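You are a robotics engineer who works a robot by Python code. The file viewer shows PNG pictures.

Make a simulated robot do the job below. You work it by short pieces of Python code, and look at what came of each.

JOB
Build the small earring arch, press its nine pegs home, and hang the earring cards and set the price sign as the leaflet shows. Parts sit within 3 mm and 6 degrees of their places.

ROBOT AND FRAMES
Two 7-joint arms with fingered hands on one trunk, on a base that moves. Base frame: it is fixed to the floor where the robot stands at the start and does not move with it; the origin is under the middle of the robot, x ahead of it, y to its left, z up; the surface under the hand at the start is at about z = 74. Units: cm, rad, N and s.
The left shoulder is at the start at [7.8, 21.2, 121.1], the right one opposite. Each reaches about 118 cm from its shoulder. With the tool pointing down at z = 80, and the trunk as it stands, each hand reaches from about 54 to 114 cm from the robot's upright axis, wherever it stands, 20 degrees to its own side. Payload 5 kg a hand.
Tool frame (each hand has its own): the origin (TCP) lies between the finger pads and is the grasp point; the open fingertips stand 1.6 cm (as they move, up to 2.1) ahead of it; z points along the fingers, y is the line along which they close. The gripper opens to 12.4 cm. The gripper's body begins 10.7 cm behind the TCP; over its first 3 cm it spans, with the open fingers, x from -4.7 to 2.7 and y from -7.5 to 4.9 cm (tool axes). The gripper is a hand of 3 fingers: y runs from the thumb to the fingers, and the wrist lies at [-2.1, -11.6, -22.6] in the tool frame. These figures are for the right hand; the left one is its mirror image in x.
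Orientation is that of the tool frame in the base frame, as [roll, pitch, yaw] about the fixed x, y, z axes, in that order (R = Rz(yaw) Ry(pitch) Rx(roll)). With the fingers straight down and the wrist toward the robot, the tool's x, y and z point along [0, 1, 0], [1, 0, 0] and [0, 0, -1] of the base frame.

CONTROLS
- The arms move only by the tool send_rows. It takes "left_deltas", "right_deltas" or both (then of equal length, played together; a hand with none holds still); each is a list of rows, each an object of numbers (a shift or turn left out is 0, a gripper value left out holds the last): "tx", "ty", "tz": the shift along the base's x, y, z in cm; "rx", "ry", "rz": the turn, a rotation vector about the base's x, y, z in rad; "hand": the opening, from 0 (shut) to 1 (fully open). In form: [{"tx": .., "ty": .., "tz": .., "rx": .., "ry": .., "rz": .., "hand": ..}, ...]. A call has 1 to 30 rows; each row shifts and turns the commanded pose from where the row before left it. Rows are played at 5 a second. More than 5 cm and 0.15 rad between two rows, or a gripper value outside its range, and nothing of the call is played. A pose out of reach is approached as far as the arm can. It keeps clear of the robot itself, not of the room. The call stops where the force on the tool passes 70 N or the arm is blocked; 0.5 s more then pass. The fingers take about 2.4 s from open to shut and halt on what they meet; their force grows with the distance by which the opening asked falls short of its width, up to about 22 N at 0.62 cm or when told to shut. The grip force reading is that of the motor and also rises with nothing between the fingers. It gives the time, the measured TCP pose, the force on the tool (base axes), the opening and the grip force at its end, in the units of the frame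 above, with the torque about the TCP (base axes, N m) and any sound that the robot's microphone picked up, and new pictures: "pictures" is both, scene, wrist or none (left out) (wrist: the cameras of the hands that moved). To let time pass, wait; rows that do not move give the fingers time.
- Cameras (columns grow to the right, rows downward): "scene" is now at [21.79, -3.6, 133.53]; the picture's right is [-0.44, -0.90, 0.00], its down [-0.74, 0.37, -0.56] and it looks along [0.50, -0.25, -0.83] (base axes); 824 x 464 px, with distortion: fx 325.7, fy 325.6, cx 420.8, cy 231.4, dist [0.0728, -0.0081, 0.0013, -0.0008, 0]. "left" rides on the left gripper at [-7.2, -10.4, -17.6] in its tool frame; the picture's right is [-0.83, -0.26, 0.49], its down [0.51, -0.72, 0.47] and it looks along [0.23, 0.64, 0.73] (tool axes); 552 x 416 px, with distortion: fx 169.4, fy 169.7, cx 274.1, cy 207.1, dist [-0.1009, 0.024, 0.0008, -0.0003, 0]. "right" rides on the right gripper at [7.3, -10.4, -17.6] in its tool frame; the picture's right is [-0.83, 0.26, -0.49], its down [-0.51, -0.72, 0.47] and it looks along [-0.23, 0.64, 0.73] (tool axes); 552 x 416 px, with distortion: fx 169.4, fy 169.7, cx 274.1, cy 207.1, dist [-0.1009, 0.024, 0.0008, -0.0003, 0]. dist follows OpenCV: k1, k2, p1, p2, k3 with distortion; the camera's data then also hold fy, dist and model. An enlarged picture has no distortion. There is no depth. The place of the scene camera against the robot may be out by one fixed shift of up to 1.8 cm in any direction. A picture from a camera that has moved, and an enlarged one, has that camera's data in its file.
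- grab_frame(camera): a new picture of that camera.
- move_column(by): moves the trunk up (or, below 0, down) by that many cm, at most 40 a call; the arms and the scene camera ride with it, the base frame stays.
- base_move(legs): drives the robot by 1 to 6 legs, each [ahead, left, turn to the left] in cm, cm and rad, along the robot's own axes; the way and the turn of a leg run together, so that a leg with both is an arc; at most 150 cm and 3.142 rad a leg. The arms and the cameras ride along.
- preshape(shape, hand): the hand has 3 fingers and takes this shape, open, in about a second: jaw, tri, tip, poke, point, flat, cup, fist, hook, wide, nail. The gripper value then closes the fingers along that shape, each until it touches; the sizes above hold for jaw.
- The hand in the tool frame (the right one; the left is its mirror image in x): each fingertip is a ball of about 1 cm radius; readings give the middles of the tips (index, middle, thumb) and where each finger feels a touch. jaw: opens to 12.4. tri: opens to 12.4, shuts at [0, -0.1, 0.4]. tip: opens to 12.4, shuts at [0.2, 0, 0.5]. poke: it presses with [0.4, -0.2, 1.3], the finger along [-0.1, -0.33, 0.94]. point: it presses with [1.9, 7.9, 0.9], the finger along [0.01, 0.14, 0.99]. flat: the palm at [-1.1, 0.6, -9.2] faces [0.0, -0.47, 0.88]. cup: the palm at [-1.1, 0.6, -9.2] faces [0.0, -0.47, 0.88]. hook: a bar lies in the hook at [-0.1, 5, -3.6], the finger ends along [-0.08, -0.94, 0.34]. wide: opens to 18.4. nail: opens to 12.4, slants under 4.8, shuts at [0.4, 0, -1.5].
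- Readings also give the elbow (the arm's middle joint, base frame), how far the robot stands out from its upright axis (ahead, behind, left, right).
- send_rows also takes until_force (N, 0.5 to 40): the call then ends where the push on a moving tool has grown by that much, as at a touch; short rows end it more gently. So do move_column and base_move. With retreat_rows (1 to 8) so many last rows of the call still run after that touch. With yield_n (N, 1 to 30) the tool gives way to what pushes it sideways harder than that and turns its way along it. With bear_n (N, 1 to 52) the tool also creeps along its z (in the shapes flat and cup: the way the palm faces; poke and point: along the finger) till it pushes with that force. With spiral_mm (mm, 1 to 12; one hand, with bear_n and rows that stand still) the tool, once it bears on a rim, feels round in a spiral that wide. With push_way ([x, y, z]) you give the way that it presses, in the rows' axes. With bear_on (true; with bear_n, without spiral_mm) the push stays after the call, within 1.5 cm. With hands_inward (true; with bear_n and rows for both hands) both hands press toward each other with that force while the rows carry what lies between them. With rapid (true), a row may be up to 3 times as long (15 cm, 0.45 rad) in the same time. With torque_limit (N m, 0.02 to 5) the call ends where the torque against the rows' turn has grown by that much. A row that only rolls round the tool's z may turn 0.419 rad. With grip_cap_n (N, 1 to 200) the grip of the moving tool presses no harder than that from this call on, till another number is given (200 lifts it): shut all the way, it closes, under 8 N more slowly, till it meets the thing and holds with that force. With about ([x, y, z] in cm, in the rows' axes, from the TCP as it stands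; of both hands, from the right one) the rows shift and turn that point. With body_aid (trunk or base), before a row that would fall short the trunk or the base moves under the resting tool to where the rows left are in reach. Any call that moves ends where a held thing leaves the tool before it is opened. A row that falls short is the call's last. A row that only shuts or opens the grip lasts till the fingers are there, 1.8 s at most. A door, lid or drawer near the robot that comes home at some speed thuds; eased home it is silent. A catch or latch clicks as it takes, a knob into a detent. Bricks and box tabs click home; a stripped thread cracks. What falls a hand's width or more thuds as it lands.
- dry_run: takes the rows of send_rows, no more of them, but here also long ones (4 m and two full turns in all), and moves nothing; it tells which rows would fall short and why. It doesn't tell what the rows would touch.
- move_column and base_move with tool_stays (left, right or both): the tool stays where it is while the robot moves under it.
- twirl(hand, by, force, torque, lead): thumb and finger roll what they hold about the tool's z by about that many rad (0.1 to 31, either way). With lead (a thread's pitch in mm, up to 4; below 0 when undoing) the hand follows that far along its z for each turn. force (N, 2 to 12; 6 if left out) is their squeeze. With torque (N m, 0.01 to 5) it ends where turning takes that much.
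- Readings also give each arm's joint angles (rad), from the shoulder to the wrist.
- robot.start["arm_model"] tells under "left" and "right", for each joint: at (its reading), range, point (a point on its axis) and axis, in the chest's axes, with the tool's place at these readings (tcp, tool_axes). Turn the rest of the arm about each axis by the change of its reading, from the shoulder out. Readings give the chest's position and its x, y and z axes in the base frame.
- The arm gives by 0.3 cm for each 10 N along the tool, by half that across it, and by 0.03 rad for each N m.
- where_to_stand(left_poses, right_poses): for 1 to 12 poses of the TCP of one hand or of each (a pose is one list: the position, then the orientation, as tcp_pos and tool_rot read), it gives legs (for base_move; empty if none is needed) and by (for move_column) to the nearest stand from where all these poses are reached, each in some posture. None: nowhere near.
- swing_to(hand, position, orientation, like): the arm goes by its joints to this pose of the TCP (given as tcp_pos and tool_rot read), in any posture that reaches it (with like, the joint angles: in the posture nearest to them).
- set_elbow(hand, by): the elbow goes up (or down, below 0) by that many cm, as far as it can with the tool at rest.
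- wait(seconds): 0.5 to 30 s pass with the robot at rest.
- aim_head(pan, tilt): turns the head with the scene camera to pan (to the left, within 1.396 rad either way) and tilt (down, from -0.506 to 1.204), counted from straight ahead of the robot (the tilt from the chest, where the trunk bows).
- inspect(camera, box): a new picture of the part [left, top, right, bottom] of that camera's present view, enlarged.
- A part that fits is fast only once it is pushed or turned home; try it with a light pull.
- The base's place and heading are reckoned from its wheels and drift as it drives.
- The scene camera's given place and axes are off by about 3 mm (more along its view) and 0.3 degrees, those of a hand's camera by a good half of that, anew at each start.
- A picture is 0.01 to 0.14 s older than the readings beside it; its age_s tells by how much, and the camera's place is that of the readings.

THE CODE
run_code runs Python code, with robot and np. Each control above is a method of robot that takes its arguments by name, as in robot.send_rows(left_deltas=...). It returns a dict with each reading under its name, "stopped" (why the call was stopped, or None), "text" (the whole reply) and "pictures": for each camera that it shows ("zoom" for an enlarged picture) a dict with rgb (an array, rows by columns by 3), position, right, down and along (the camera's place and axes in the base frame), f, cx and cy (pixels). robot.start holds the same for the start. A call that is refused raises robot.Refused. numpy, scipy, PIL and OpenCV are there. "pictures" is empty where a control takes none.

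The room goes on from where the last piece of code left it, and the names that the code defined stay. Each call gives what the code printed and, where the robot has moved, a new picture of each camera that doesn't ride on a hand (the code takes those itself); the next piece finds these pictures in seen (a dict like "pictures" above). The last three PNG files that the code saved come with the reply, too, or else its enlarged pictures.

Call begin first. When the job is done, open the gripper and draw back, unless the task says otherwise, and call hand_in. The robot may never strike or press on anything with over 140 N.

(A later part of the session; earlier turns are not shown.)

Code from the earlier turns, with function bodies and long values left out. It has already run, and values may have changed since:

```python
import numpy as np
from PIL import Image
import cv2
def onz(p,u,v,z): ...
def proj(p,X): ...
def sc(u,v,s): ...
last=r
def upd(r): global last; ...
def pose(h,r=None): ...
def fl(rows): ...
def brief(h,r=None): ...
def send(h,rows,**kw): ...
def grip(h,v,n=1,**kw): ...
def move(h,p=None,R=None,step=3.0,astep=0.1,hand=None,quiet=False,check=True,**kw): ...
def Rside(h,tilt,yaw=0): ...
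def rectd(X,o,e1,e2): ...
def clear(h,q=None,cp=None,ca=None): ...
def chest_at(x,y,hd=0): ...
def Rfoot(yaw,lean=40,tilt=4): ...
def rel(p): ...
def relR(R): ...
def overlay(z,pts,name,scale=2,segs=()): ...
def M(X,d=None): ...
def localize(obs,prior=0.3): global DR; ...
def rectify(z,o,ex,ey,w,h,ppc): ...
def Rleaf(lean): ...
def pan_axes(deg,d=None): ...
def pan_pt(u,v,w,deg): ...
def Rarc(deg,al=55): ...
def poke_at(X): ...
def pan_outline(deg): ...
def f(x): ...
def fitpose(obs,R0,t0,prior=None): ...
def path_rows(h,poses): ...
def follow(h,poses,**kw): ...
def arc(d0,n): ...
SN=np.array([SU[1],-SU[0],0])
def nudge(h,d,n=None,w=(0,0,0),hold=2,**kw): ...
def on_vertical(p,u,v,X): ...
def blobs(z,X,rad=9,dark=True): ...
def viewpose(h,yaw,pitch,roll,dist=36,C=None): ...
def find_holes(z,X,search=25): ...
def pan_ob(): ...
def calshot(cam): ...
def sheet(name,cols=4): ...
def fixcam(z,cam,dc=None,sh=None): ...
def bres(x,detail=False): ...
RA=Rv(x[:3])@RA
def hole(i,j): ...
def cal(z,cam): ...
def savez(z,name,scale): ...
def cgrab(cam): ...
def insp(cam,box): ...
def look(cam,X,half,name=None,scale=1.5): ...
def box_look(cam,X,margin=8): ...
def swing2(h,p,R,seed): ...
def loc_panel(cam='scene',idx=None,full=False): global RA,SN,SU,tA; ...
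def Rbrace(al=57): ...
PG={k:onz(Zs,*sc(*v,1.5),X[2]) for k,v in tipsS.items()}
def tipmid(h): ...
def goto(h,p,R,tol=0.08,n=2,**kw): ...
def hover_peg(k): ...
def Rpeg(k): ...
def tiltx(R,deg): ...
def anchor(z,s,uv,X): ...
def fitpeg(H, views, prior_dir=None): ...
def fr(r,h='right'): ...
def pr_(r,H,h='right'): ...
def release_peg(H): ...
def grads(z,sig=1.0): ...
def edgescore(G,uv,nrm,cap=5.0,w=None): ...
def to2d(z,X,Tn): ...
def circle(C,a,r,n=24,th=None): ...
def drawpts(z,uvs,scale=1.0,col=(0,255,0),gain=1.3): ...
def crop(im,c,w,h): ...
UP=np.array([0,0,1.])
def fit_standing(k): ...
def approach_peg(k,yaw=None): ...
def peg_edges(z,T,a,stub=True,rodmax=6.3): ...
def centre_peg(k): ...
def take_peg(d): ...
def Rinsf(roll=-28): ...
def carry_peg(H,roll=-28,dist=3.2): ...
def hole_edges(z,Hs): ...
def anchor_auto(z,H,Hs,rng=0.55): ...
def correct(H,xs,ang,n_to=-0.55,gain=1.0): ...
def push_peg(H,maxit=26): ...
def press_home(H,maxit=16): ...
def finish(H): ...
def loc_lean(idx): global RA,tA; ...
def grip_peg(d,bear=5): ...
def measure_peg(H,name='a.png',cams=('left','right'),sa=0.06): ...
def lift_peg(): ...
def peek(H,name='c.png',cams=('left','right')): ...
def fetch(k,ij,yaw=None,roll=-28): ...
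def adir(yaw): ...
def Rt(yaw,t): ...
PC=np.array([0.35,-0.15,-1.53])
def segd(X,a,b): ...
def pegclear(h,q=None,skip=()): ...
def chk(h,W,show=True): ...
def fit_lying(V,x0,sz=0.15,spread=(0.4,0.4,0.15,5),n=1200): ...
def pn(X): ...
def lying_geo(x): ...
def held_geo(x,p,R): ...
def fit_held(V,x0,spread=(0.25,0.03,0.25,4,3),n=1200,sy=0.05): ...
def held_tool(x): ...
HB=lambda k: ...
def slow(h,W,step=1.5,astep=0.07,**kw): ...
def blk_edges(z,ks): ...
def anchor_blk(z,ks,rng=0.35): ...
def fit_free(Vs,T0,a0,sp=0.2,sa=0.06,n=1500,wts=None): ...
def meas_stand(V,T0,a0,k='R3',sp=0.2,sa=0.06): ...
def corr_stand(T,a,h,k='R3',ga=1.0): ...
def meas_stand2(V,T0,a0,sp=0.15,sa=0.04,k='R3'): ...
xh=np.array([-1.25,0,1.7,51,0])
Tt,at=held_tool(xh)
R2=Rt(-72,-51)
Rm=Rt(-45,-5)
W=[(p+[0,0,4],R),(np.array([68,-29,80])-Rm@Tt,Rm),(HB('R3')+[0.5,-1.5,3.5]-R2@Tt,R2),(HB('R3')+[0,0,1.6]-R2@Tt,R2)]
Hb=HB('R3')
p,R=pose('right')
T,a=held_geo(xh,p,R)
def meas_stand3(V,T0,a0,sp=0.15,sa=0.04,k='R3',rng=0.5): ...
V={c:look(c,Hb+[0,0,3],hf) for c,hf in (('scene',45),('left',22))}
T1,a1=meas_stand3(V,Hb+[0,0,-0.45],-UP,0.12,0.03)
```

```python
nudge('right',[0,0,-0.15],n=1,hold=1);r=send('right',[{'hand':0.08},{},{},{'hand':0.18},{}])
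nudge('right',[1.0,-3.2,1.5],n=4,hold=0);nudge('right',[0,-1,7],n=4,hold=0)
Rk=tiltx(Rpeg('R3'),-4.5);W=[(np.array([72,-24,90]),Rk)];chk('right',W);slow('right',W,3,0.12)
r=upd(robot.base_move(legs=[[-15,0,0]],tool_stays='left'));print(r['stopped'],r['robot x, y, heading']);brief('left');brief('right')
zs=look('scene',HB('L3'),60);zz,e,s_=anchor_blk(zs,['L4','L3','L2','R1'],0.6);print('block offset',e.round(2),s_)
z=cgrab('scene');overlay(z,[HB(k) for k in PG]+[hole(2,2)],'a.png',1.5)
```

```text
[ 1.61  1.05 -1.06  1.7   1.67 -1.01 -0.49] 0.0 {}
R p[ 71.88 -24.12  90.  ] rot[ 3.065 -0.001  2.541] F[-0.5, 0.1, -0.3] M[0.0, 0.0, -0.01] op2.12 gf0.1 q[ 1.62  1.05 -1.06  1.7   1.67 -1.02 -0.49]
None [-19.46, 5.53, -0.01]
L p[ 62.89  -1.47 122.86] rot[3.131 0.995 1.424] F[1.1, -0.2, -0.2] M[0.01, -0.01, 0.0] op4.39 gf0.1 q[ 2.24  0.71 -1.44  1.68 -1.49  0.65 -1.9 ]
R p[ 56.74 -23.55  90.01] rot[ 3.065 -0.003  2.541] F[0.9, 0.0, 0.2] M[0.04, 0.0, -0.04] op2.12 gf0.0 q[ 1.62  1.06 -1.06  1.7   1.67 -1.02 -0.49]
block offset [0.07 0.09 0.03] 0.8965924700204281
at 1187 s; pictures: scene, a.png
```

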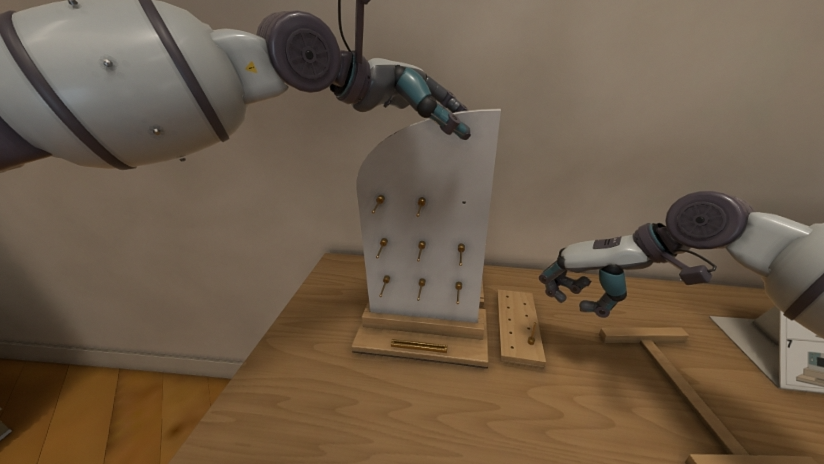

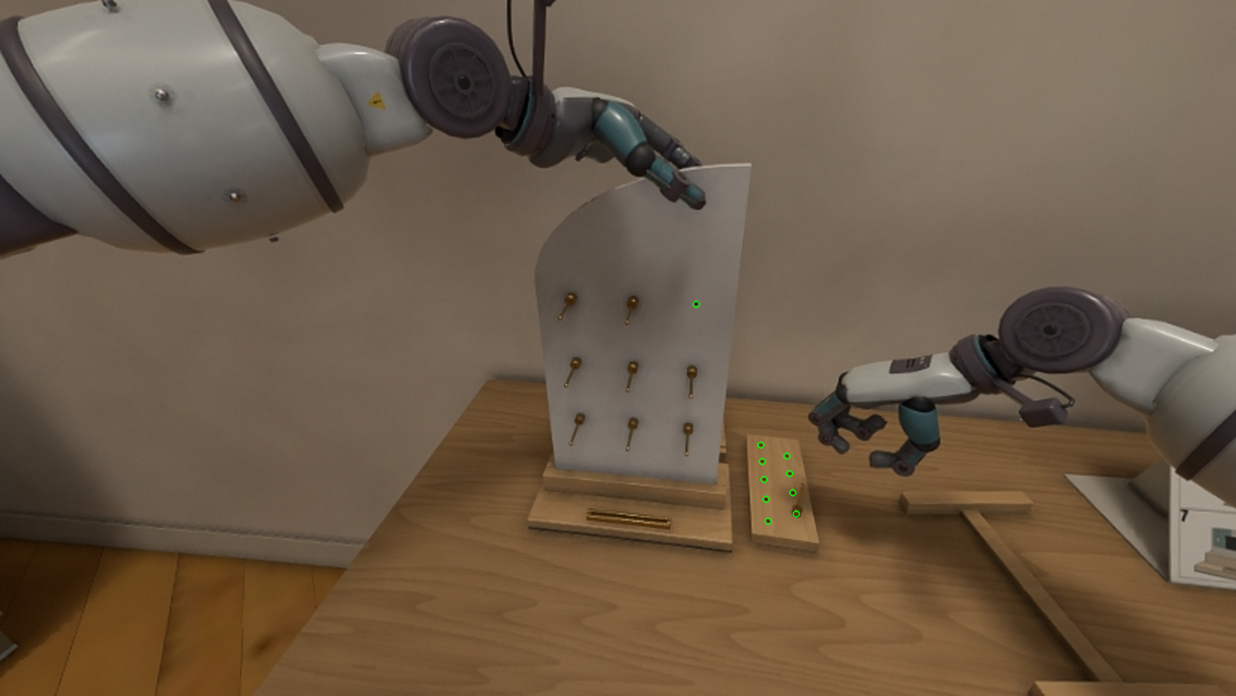

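```python
p,R=pose('left');print(pn(p))
r=move('left',p+RA@[0,1.2,0.1],R,step=1.0,until_force=3,quiet=True)
r=move('left',p+RA@[-4.5,1.2,0.1],R,step=1.0,until_force=3,quiet=True)
r=goto('left',p+RA@[-4.5,1.2,0.0],R);brief('left');p,R=pose('left');print([pn(p+R@np.array(t)) for t in last['left_fingertips']])
z=cgrab('left');overlay(z,[hole(2,2),hole(2,2)-SN*3],'a.png',2)
```

```text
[-6.73 46.47  0.36]
L p[ 62.24  -5.97 124.1 ] rot[3.133 0.994 1.426] F[-0.3, -0.5, 0.1] M[0.0, -0.01, 0.01] op4.39 gf0.1 q[ 2.26  0.64 -1.44  1.67 -1.56  0.65 -1.8 ]
[array([-12.1 ,  48.13,   3.44]), array([-10.9 ,  46.06,   3.42]), array([-11.48,  47.58,  -2.83])]
at 1191 s; pictures: scene, a.png
```

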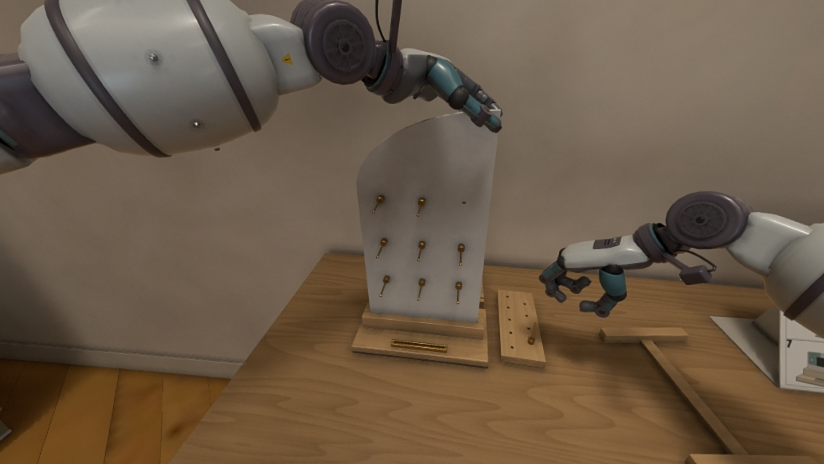

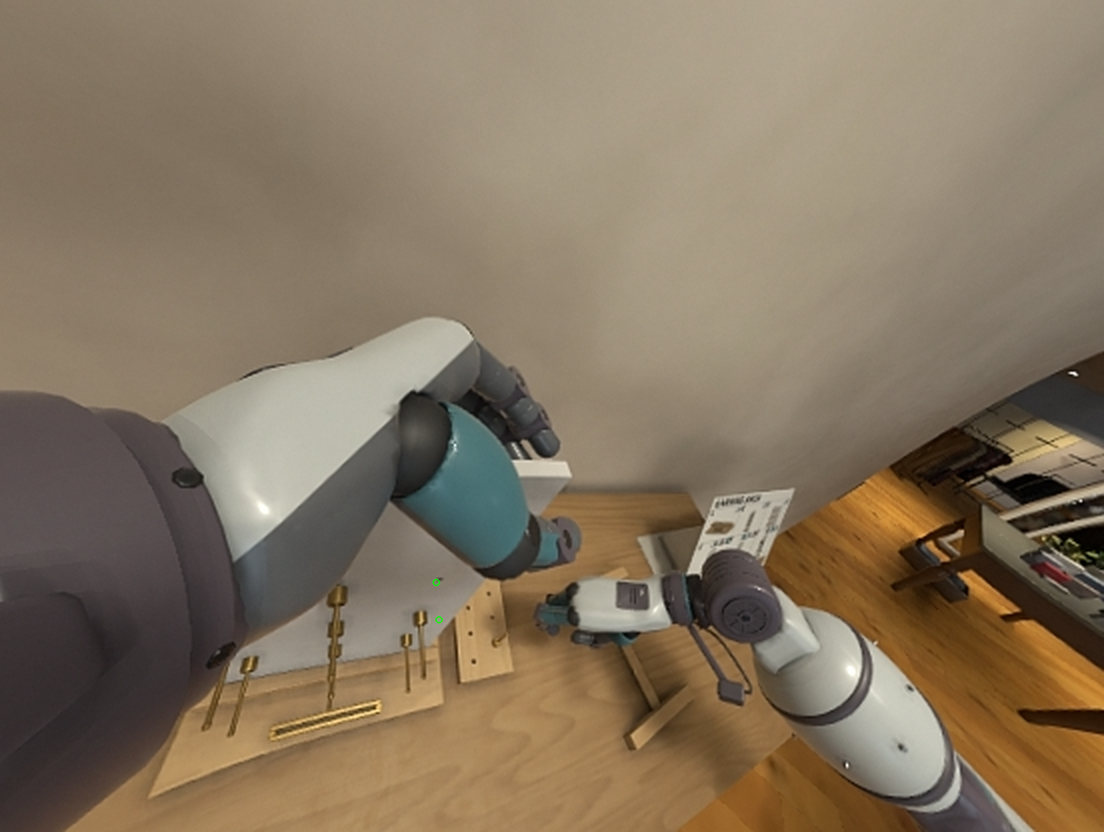

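```python
_aa=anchor_auto
def anchor_auto(z,H,Hs,rng=0.55): return _aa(z,H,Hs,rng*1.5)
H,xs,ang=fetch('R3',(2,2))
```

```text
(10.1, 'pip')
R p[ 60.79 -19.24  86.3 ] rot[ 3.067 -0.006  2.542] F[-1.3, 0.0, -0.6] M[-0.01, 0.01, -0.01] op2.12 gf0.0 q[ 1.62  0.93 -1.09  1.6   1.6  -1.   -0.48]
fit R3 [-0.05 -0.01] score 0.34
offset in tool [-0.14  0.16  0.01]
1 holes; lean -0.85 du -0.05 res 0.005
touch z 75.83 75.83 75.61 op 0.87 5.0 [[0.5, 0.43, -1.46], None, [0.32, -0.95, -1.6]] [[0.53, 1.21, -1.45], [-1.18, -0.36, -6.75], [0.21, -1.8, -1.62]]
R p[ 55.34 -22.95  89.88] rot[3.034 0.171 2.631] F[-0.4, 0.4, 0.1] M[0.03, 0.07, 0.01] op0.02 gf1.1 q[ 1.57  1.11 -1.03  1.83  1.57 -0.93 -0.56] STOP:stopped in row 5 (right hand): the held thing left the tool; the commanded pose is now the measured one heard:thud
Traceback (most recent call last):
  File "code163", line 3, in <module>
    H,xs,ang=fetch('R3',(2,2))
             ~~~~~^^^^^^^^^^^^
  File "code113", line 7, in fetch
    lift_peg();carry_peg(H,roll)
               ~~~~~~~~~^^^^^^^^
  File "code101", line 32, in carry_peg
    assert last['right_opening']>0.65
           ^^^^^^^^^^^^^^^^^^^^^^^^^^
AssertionError
at 1210 s; pictures: scene, b.png
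```

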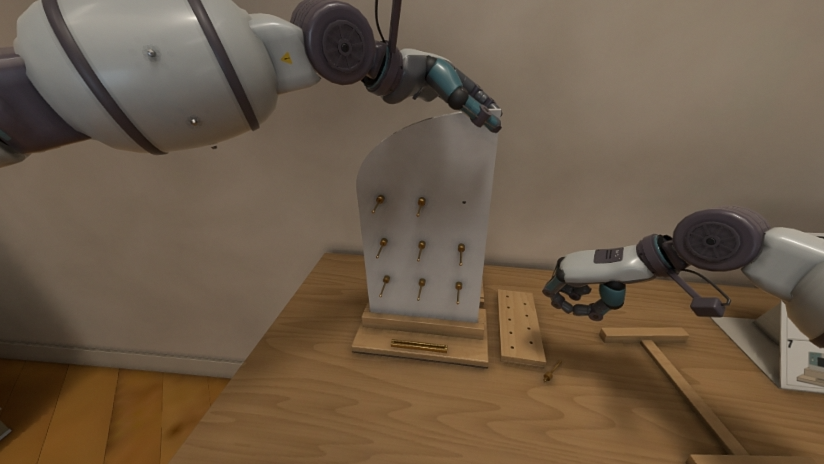

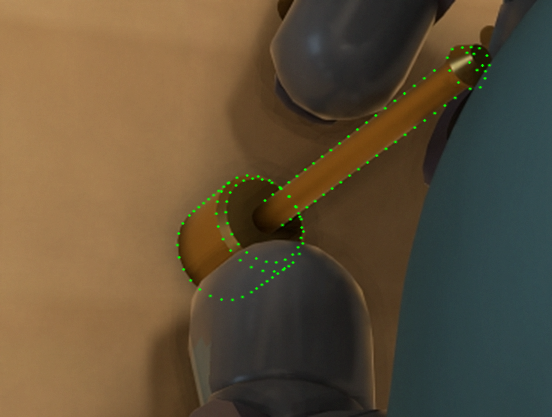

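```python
r=upd(robot.wait(seconds=3));print(r.get('heard'))
z=box_look('scene',np.array([[42,-34,74],[62,-10,77]]),8);savez(z,'a.png',1.5);zB=z
z=cgrab('scene');savez(z,'b.png',1.5)
```

```text
None
at 1213 s; pictures: scene, a.png, b.png
```

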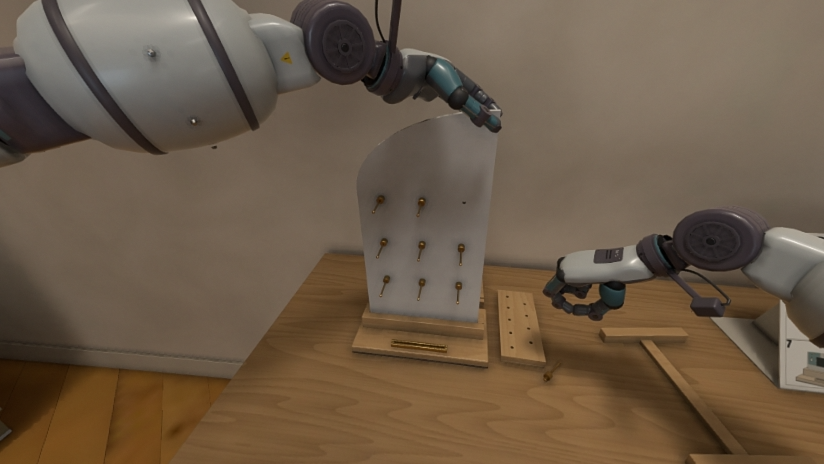

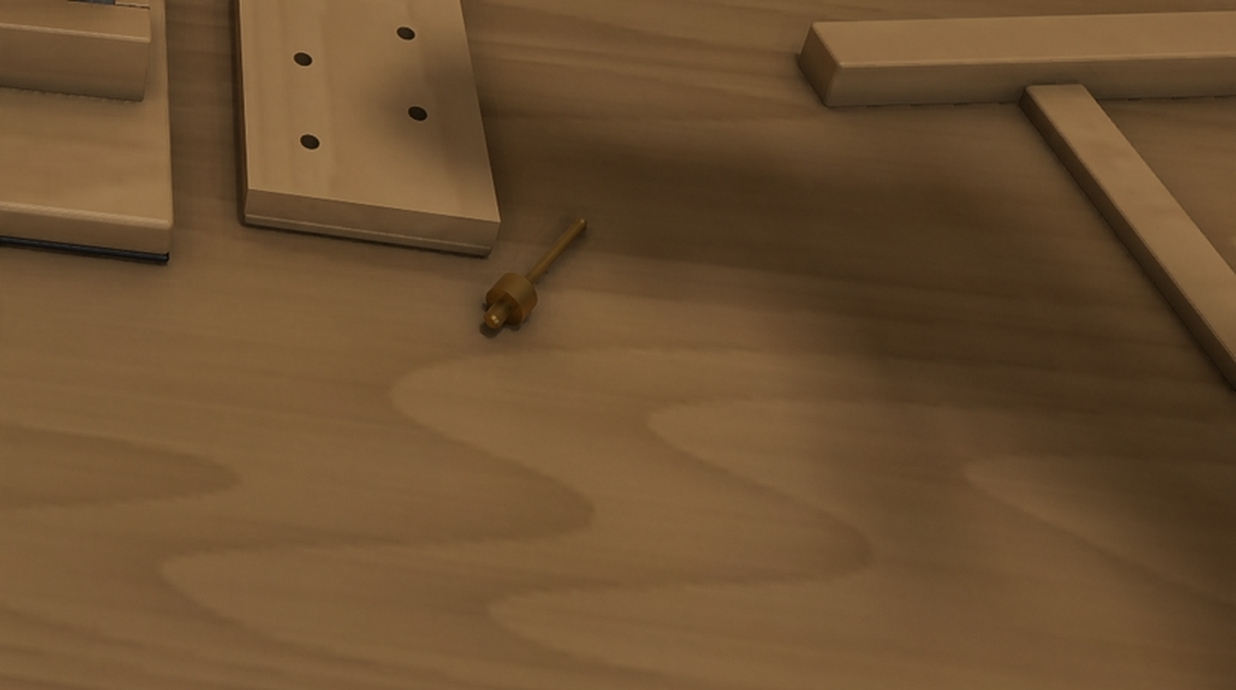

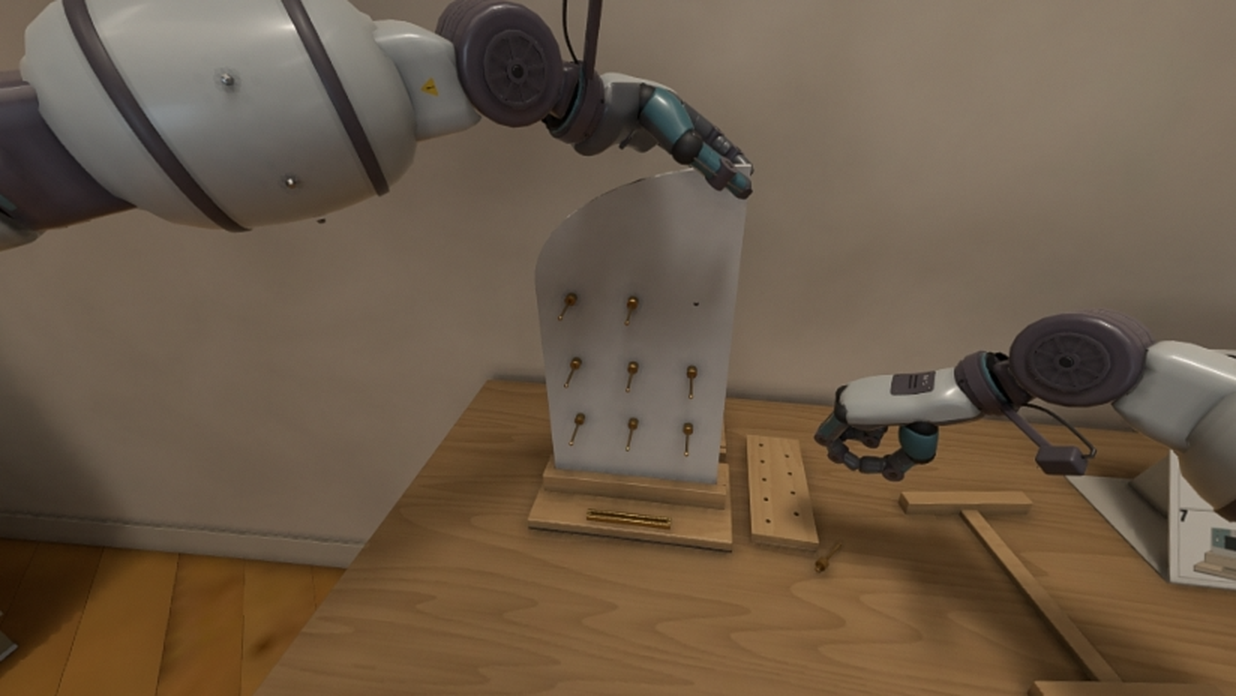

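```python
c0=onz(zB,*sc(511,297,1.5),74.72);t0=onz(zB,*sc(582,224,1.5),74.28);yw=np.degrees(np.arctan2(*(c0-t0)[[1,0]]));print(c0,t0,yw)
xB,ims=fit_lying([zB],[c0[0],c0[1],74.72,yw],sz=0.02,spread=(0.15,0.15,0.02,3),n=500)
K=[onz(zB,*sc(*uv,1.5),76.25) for uv in [(499,222),(247,189),(463,0)]];print(np.round(K,2))
Kb=onz(zB,*sc(488,256,1.5),74);print(Kb)
for s in (2.3,3.2,4.2):
    P_=np.array(xB[:3])-adir(xB[3])*s;v=K[0]-P_;print(s,P_.round(2),'corner dist',np.hypot(*v[:2]).round(2),'dir',np.degrees(np.arctan2(v[1],v[0])).round(0))
```

```text
[ 53.01 -20.71  74.72] [ 56.515 -24.594  74.28 ] 132.06693431730815
lying [ 52.93 -20.73  74.72 129.64] score 0.3
[[ 55.   -20.64  76.25]
 [ 56.44 -11.76  76.25]
 [ 66.03 -22.67  76.25]]
[ 55.307 -20.735  74.   ]
2.3 [ 54.4  -22.51  74.72] corner dist 1.96 dir 72.0
3.2 [ 54.98 -23.2   74.72] corner dist 2.56 dir 89.0
4.2 [ 55.61 -23.97  74.72] corner dist 3.39 dir 100.0
at 1213 s; pictures: none, as the robot has not moved
```

```python
grip('right',0.16,1,grip_cap_n=5)
R1=Rt(-80,0);Pt=np.array(xB[:3])-adir(xB[3])*4.1;Pt[2]=75.05
W=[(Pt+[0,0,9]-R1@PC,R1),(Pt+[0,0,2.5]-R1@PC,R1)];chk('right',W+[(Pt-R1@PC,R1)]);slow('right',W,3,0.12);nudge('right',[0,0,0],n=1,hold=0)
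zr=look('right',Pt+[-1,1,0],55)
xB,ims=fit_lying([zr],xB,sz=0.02,spread=(0.2,0.2,0.02,3),n=600);Image.fromarray(cv2.resize(ims[0],None,fx=1.5,fy=1.5)).save('a.png')
```

```text
[ 1.37  1.05 -0.97  1.97  0.7  -1.1   0.85] 0.0 {'table': (10.7, 'pip'), 'panel': (10.2, 'pip')}
[ 1.29  1.02 -1.    1.91  0.61 -1.01  0.88] 0.0 {'table': (4.2, 'pip')}
[ 1.27  1.01 -1.02  1.89  0.58 -0.98  0.89] 0.0 {'table': (1.7, 'pip')}
R p[ 55.86 -24.15  75.83] rot[ 3.05  -0.018  1.617] F[-0.9, -1.2, -1.0] M[-0.01, -0.02, 0.02] op1.94 gf0.0 q[ 1.33  1.03 -1.06  1.91  0.61 -0.99  0.91]
lying [ 53.01 -20.73  74.72 133.71] score 0.36
at 1218 s; pictures: scene, a.png
```

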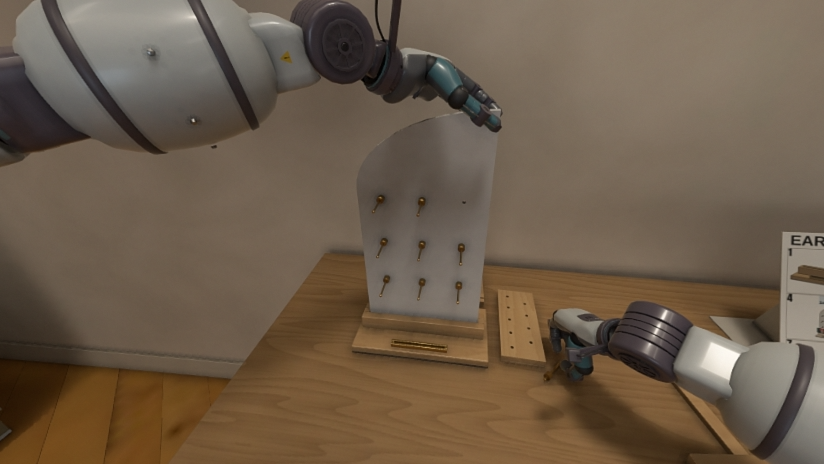

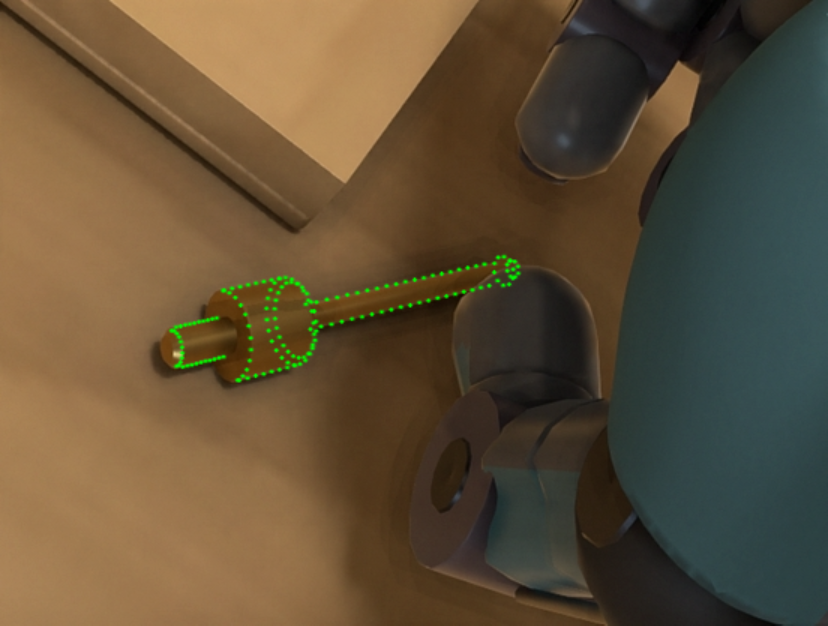

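```python
Pt=np.array([55.65,-23.75,75.2])
goto('right',Pt+[0,0,0.8]-R1@PC,R1,step=0.8,until_force=3)
r=send('right',[{'tz':-0.2}]*7,until_force=2.5);brief('right');p,R=pose('right');print((p+R@PC).round(2))
nudge('right',[0,0,0.12],n=1,hold=0)
r=nudge('right',-adir(10)*2.7,n=12,hold=1);r=nudge('right',adir(10)*0.7,n=3,hold=3);brief('right')
p,R=pose('right');zr=look('right',p+R@PC+[0,1,0],55)
xB,ims=fit_lying([zr],[52.5,-20.6,74.72,105],sz=0.02,spread=(0.5,0.3,0.02,6),n=1200);Image.fromarray(cv2.resize(ims[0],None,fx=1.5,fy=1.5)).save('a.png');print((p+R@PC).round(2))
```

```text
R p[ 56.15 -24.03  73.65] rot[ 3.049 -0.016  1.618] F[0.7, 0.0, 0.9] M[-0.02, 0.01, -0.01] op1.94 gf0.0 q[ 1.31  1.02 -1.08  1.88  0.58 -0.96  0.92] STOP:stopped in row 7 (right hand): the force on the tool changed by as much as was asked; the commanded pose now lies on the row's line, as far along as the tool got
[ 55.84 -23.72  75.16]
R p[ 54.05 -24.42  73.69] rot[ 3.047 -0.017  1.617] F[0.6, 0.7, 0.5] M[-0.05, 0.04, 0.02] op1.94 gf0.1 q[ 1.28  1.05 -1.06  1.93  0.57 -0.96  0.94] right_touch:[None, None, [0.28, -2.16, -0.62]]
lying [ 53.15 -20.96  74.72 114.  ] score 0.29
[ 53.74 -24.11  75.2 ]
at 1225 s; pictures: scene, a.png
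```

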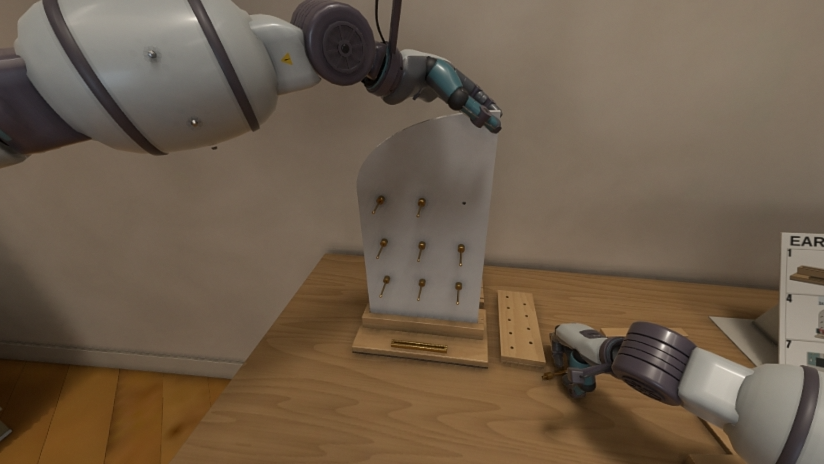

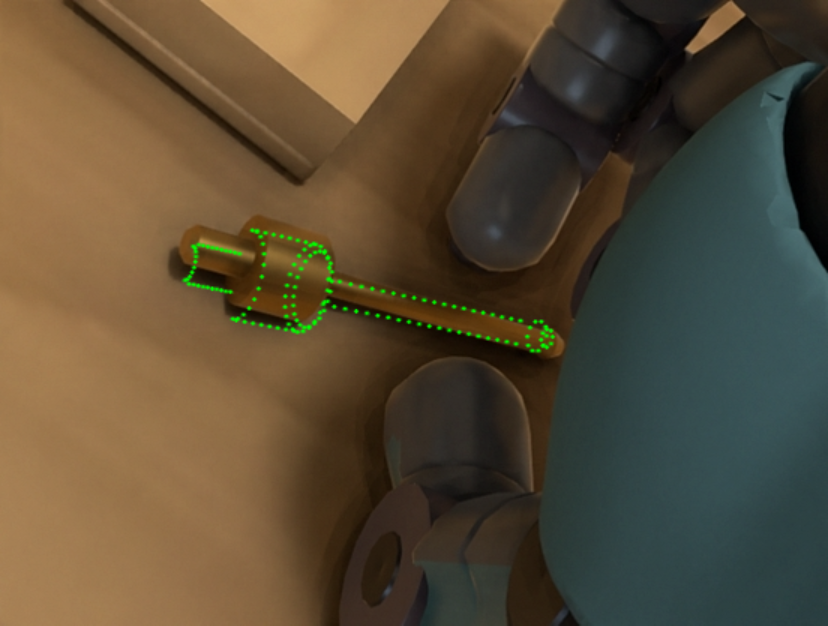

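```python
r=send('right',[{'hand':0.1,'ty':0.3},{}],grip_cap_n=5)
r=send('right',[{}]*4,bear_n=2.5,push_way=[0,0,-1])
r=send('right',[{'hand':0.0},{},{},{},{}],bear_n=2.5,push_way=[0,0,-1],grip_cap_n=6);brief('right')
r=nudge('right',[-0.4,0,0.45],n=3,hold=0);r=nudge('right',[-2.5,0,0.3],n=5,hold=2);brief('right')
p,R=pose('right');G0=p+R@PC;zr=look('right',G0+[0,1,0],55,'a.png',1.3)
Ra=Rt(-115,0);Rb=Rt(-150,0)
W=[(np.array([47,-20,G0[2]+0.1])-Ra@PC,Ra),(np.array([44,-16,G0[2]+0.1])-Rb@PC,Rb),(np.array([44,-16,75.35])-Rb@PC,Rb)];chk('right',W)
print(robot.dry_run(right_deltas=fl(path_rows('right',W)))['text'])
```

```text
R p[ 53.88 -24.11  73.45] rot[ 3.047 -0.016  1.618] F[1.1, 0.8, 2.0] M[0.0, 0.01, 0.01] op0.0 gf4.7 q[ 1.28  1.05 -1.06  1.93  0.56 -0.96  0.95] right_touch:[[0.56, 0.07, -1.13], None, [0.53, -0.22, -1.11]]
R p[ 51.1  -23.96  74.11] rot[ 3.047 -0.016  1.618] F[-0.3, 0.7, -0.2] M[0.01, -0.02, -0.02] op0.0 gf4.9 q[ 1.25  1.09 -1.05  2.    0.54 -0.98  0.99] right_touch:[[0.54, 0.13, -0.98], None, [0.54, -0.19, -0.9]]
[ 1.18  0.89 -1.02  2.12  0.26 -1.63  1.54] 0.0 {'table': (2.3, 'pip')}
[ 1.69  0.74 -1.61  2.04  0.67 -2.01  2.42] 0.0 {'table': (2.4, 'pip'), 'pegs': (8.4, 'cam', 2)}
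[ 1.68  0.74 -1.61  2.04  0.66 -2.    2.42] 0.0 {'table': (2.0, 'pip'), 'pegs': (8.3, 'cam', 2)}
every row is in reach
right fingertips at the last pose, as now bent (base frame): [[44.7, -16.8, 75.4], [42.2, -16.1, 80.5], [43.7, -15.5, 75.4]]
at 1232 s; pictures: scene, a.png
```

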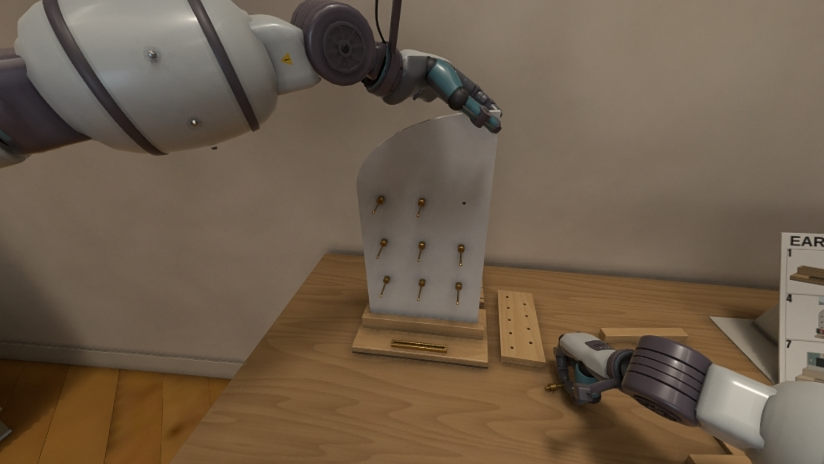

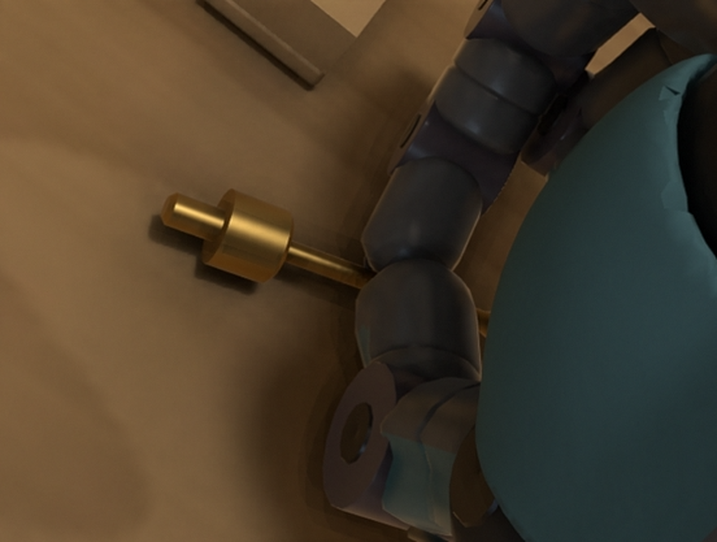

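```python
Ra=Rt(-110,0);Rb=Rt(-138,0)
W=[(np.array([47,-19,G0[2]+0.1])-Ra@PC,Ra),(np.array([45,-13,G0[2]+0.1])-Rb@PC,Rb),(np.array([45,-13,75.35])-Rb@PC,Rb)];chk('right',W)
slow('right',W,1.2,0.07)
r=send('right',[{'tz':-0.12}]*3,until_force=2.0);brief('right')
r=send('right',[{},{'hand':0.04},{'hand':0.06},{'hand':0.08},{},{},{'hand':0.13},{},{}]);brief('right')
p,R=pose('right');G0=p+R@PC
R1=Rt(42,45)
W=[(p+[0,0,5],R),(G0+[0,0,6]-Rt(-70,0)@PC,Rt(-70,0)),(G0+[0,0,6]-Rt(-10,15)@PC,Rt(-10,15)),(G0+[0,0,3]-R1@PC,R1)];chk('right',W)
print(robot.dry_run(right_deltas=fl(path_rows('right',W)))['text'])
```

```text
[ 1.19  0.9  -1.03  2.13  0.27 -1.57  1.48] 0.0 {'table': (2.3, 'pip')}
[ 1.48  0.72 -1.38  2.06  0.42 -2.01  2.1 ] 0.0 {'table': (2.4, 'pip'), 'pegs': (10.4, 'cam', 2)}
[ 1.48  0.72 -1.38  2.06  0.42 -2.    2.1 ] 0.0 {'table': (2.0, 'pip'), 'pegs': (10.3, 'cam', 2)}
R p[ 44.98 -13.61  73.78] rot[ 3.042 -0.011  0.617] F[0.0, -0.4, -0.7] M[0.01, 0.01, -0.02] op0.0 gf4.8 q[ 1.56  0.73 -1.48  2.06  0.48 -1.97  2.15] right_touch:[[0.46, 0.05, -1.06], None, [0.74, -0.21, -0.87]]
R p[ 45.02 -13.64  73.61] rot[ 3.044 -0.008  0.617] F[0.8, -0.2, 0.9] M[0.02, -0.04, -0.04] op0.0 gf4.9 q[ 1.56  0.73 -1.48  2.06  0.47 -1.96  2.15] right_touch:[[0.52, -0.01, -0.93], None, [0.17, -0.12, -0.96]]
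R p[ 44.98 -13.56  73.53] rot[ 3.048 -0.009  0.611] F[-0.9, 0.9, 2.8] M[0.1, 0.04, -0.01] op1.77 gf0.1 q[ 1.56  0.73 -1.47  2.06  0.48 -1.97  2.16] right_touch:[None, None, [0.27, -2.1, -0.57]]
[ 1.66  0.74 -1.49  2.1   0.58 -2.01  2.18] 0.0 {'table': (2.7, 'pip'), 'pegs': (10.3, 'cam', 2)}
[ 1.8   1.08 -1.66  2.21  0.54 -0.99  1.21] 0.0 {'table': (6.9, 'pip'), 'panel': (11.0, 'pip'), 'pegs': (11.1, 'knuck', 2)}
[ 2.08  1.11 -1.95  2.04  1.48 -0.41 -0.5 ] 0.0 {'table': (7.9, 'pip'), 'panel': (10.9, 'pip'), 'pegs': (9.7, 'pip', 2)}
[ 1.54  1.08 -1.39  1.77  2.39 -0.86 -2.4 ] 0.0 {'table': (4.8, 'pip'), 'pegs': (11.8, 'pip', 2)}
every row is in reach
right fingertips at the last pose, as now bent (base frame): [[43.8, -11.6, 78.0], [44.3, -14.9, 82.0], [46.3, -14.5, 77.7]]
at 1240 s; pictures: scene
```

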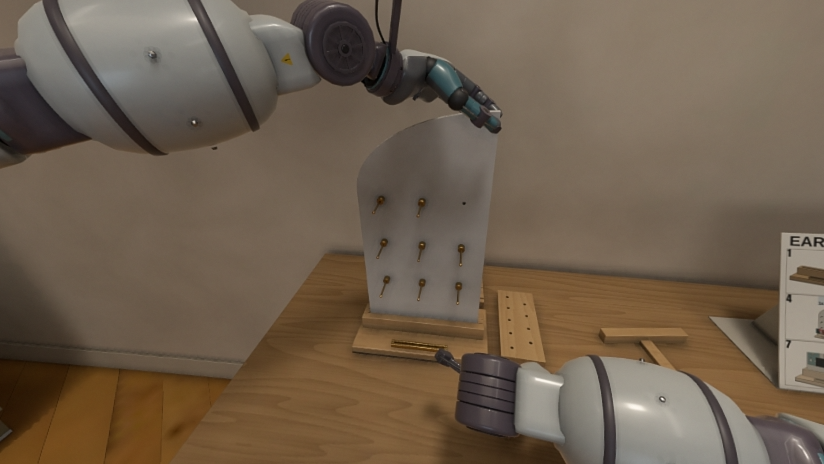

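```python
slow('right',W,2.5,0.12);nudge('right',[0,0,0],n=1,hold=0)
C0=G0+adir(42)*3.1;C0[2]=74.72
zr=look('right',G0,45)
xB,ims=fit_lying([zr],[C0[0],C0[1],74.72,42],sz=0.02,spread=(0.4,0.4,0.02,5),n=1200)
Image.fromarray(cv2.resize(ims[0],None,fx=1.4,fy=1.4)).save('a.png')
```

```text
R p[ 45.87 -11.89  77.24] rot[ 2.924  0.765 -2.578] F[-0.1, 1.3, 1.0] M[0.0, 0.0, 0.03] op1.68 gf0.0 q[ 1.62  1.08 -1.5   1.77  2.45 -0.83 -2.45]
lying [ 47.59 -10.76  74.72  42.81] score 0.39
at 1246 s; pictures: scene, a.png
```

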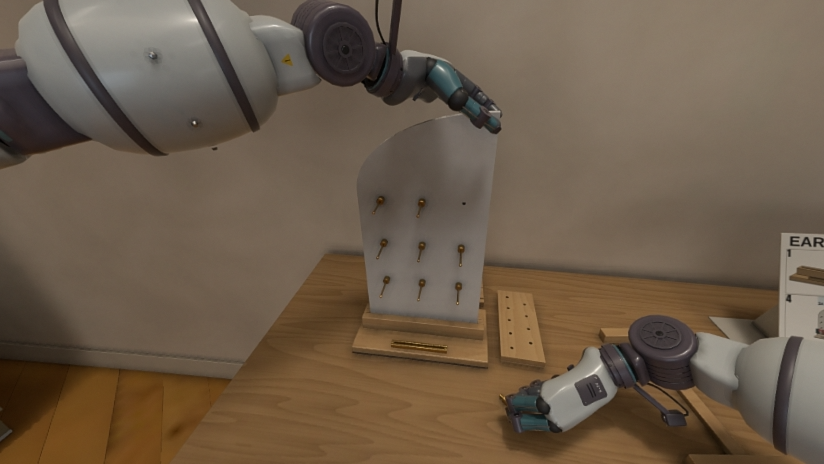

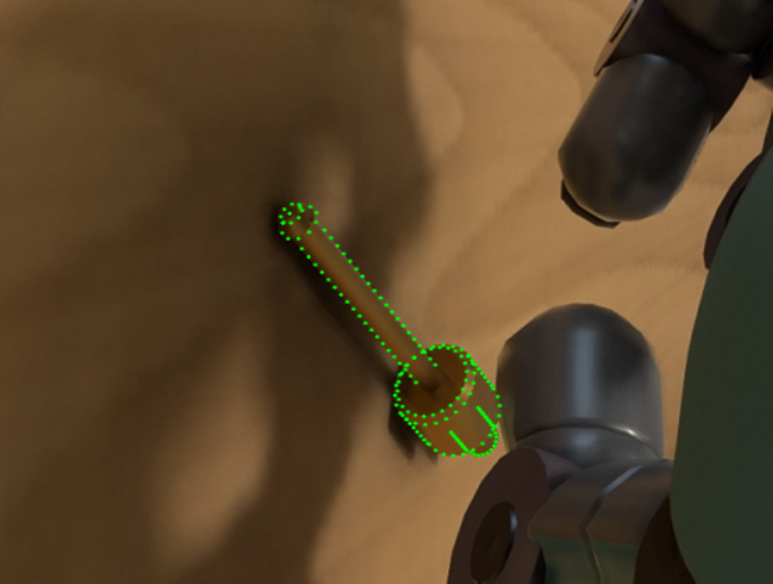

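```python
R1=Rt(xB[3],45);Pg=np.array(xB[:3])-adir(xB[3])*2.25;Pg[2]=75.3
goto('right',Pg+[0,0,1.0]-R1@PC,R1,step=1.0)
r=send('right',[{'hand':0.11}]+[{'tz':-0.2}]*8,until_force=2.5)
r=send('right',[{}]*5,bear_n=3,push_way=[0,0,-1]);brief('right')
r=send('right',[{'hand':0.0},{},{},{},{}],bear_n=3,push_way=[0,0,-1],grip_cap_n=6);brief('right');print(r['right_fingertips'])
r=nudge('right',[0,0,1.2],n=4,hold=3);brief('right')
t=r.get('right_touch');assert t and t[0] and t[2] and t[0][2]<-0.68
xh=np.array([-1.0,0,2.0,51,0]);Tt,at=held_tool(xh);R2=Rt(-72,-51)
p,R=pose('right');Rm=Rt(-15,0)
W=[(p+[0,0,3],R),(np.array([51,-18,79.5])-Rm@Tt,Rm),(HB('R3')+[-1.5,-1,3.5]-R2@Tt,R2),(HB('R3')+[0,0,1.6]-R2@Tt,R2)]
chk('right',W);slow('right',W,2.0,0.1)
nudge('right',[0,0,0],n=1,hold=1)
Hb=HB('R3');p,R=pose('right');T,a=held_geo(xh,p,R)
V={c:look(c,Hb+[0,0,3],hf) for c,hf in (('scene',40),('left',22))}
T1,a1=meas_stand3(V,T,-UP,0.22,0.04,rng=0.7)
```

```text
R p[ 46.81 -11.21  74.44] rot[ 2.924  0.766 -2.571] F[0.5, 0.7, 1.9] M[-0.06, 0.0, -0.02] op1.36 gf0.1 q[ 1.6   1.04 -1.51  1.72  2.46 -0.83 -2.49] right_touch:[None, None, [0.78, -2.18, -0.71]]
R p[ 46.8  -11.17  74.47] rot[ 2.921  0.766 -2.573] F[0.4, 0.9, 3.0] M[-0.01, 0.01, -0.01] op0.0 gf6.0 q[ 1.6   1.04 -1.51  1.72  2.46 -0.83 -2.49] right_touch:[[0.73, 0.09, -0.65], None, [0.56, -0.26, -0.8]]
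[[0.7, 0.72, -1.42], [-1.27, -0.41, -6.7], [0.25, -0.99, -1.71]]
R p[ 46.91 -11.17  75.52] rot[ 2.921  0.766 -2.573] F[-0.8, -0.6, -0.6] M[-0.01, -0.02, 0.02] op0.0 gf3.0 q[ 1.61  1.05 -1.5   1.73  2.45 -0.84 -2.47] right_touch:[[0.72, -0.01, -0.89], None, [0.68, -0.29, -0.79]]
[ 1.65  1.07 -1.5   1.77  2.45 -0.85 -2.42] 0.0 {'table': (3.7, 'pip')}
[ 2.13  1.07 -1.95  1.83  2.02 -0.6  -0.78] 0.0 {'table': (7.2, 'pip'), 'panel': (10.0, 'pip'), 'pegs': (10.2, 'pip', 2)}
[ 1.94  1.06 -1.84  1.54  2.66 -0.45 -0.25] 0.0 {'table': (7.8, 'pip'), 'panel': (7.7, 'pip'), 'pegs': (10.7, 'pip', 2)}
[ 1.9   1.01 -1.82  1.48  2.68 -0.45 -0.28] 0.0 {'table': (5.9, 'pip')}
R p[ 60.1  -19.09  80.37] rot[-3.085 -0.89   1.691] F[0.2, 0.2, 0.1] M[-0.03, -0.01, -0.01] op0.0 gf3.3 q[ 1.77  1.03 -1.63  1.49  2.48 -0.49 -0.14] right_touch:[[0.72, -0.01, -0.93], None, [0.69, -0.38, -0.7]]
scene [0.07 0.08 0.04] 0.88; left [ 0.14  0.27 -0.08] 0.88; stub-hole [-0.17  0.59  2.02] dir [-0.021  0.183 -0.983] 0.85
at 1262 s; pictures: scene, a.png
```

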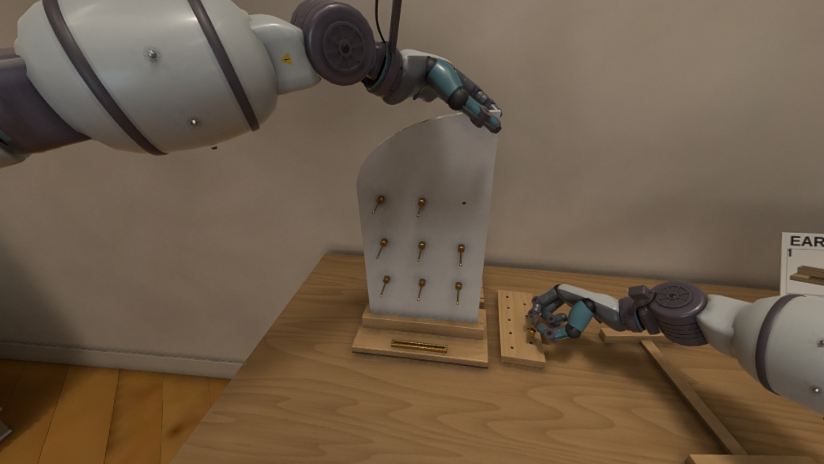

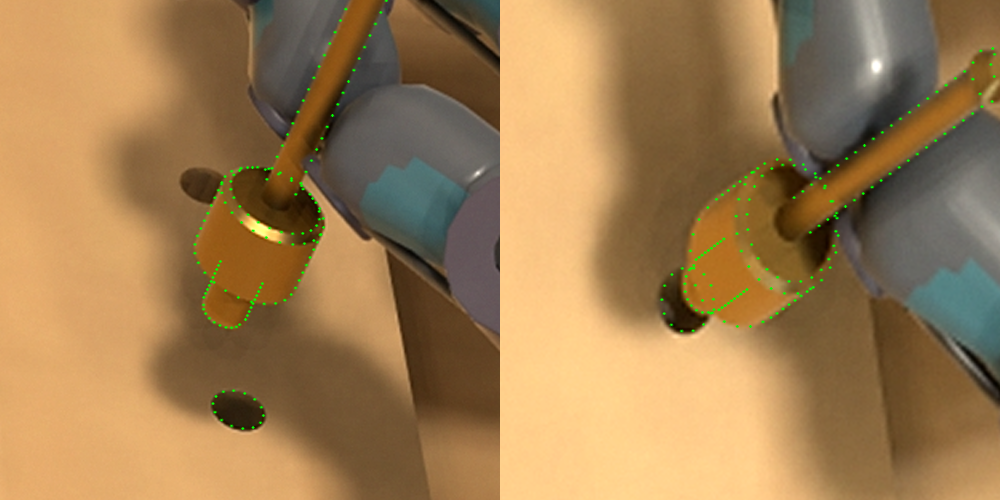

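```python
r=corr_stand(T1,a1,0.45);nudge('right',[0,0,0],n=1,hold=0);brief('right')
V={c:look(c,Hb+[0,0,3],hf) for c,hf in (('scene',40),('left',22))}
T1,a1=meas_stand3(V,Hb+[0,0,0.45],-UP,0.14,0.03)
```

```text
R p[ 60.4  -19.25  78.77] rot[-3.084 -0.705  1.689] F[-0.4, -0.4, 0.5] M[0.01, 0.02, 0.03] op0.0 gf2.6 q[ 1.94  1.01 -1.84  1.54  2.22 -0.4   0.07] right_touch:[[0.77, -0.08, -0.94], None, [0.67, -0.34, -0.83]]
scene [0.07 0.08 0.04] 0.88; left [ 0.14  0.26 -0.07] 0.88; stub-hole [0.07 0.   0.39] dir [-0.005 -0.003 -1.   ] 0.81
at 1264 s; pictures: scene, a.png
```

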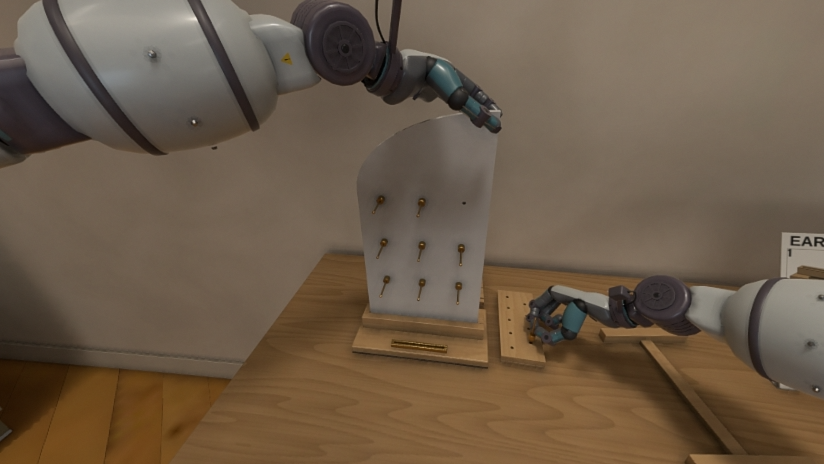

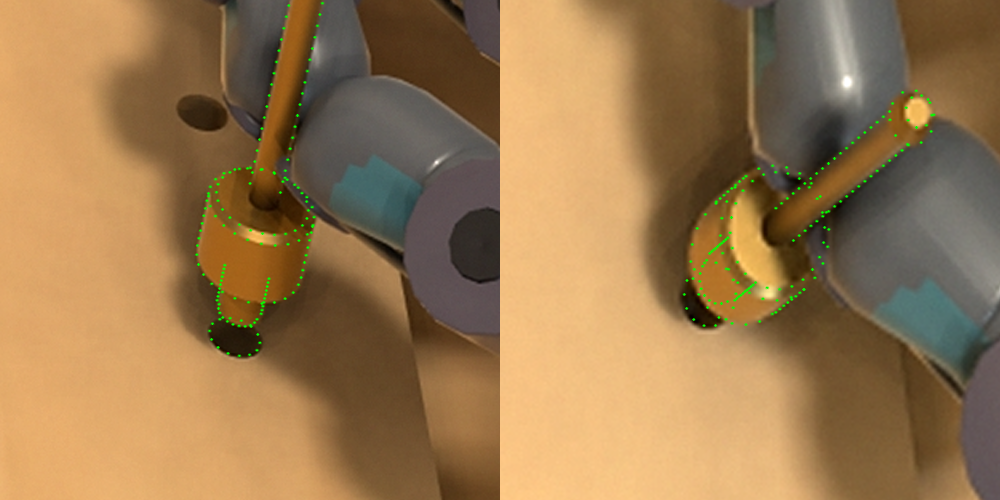

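```python
r=nudge('right',[-0.07,0.0,-0.17],n=1,hold=0)
for i in range(4):
    r=nudge('right',[0,0,-0.2],n=1,hold=2);F=r.get('right_mean force');print(F,r['right_tcp_pos'])
    if F and F[2]>1.5: break
V={c:look(c,Hb+[0,0,3],hf) for c,hf in (('scene',40),('left',22))}
T1,a1=meas_stand3(V,Hb+[0,0,-0.55],-UP,0.12,0.03)
```

```text
[-0.14, 0.0, -0.23] [60.18, -19.28, 78.4]
[0.05, 0.2, -0.3] [60.24, -19.21, 78.2]
[-0.17, -0.19, -0.43] [60.24, -19.22, 78.05]
[-0.1, -0.17, -0.39] [60.27, -19.29, 77.77]
scene [0.07 0.09 0.03] 0.88; left [ 0.14  0.26 -0.07] 0.88; stub-hole [-0.03 -0.04 -0.6 ] dir [ 0.    -0.012 -1.   ] 0.79
at 1267 s; pictures: scene, a.png
```

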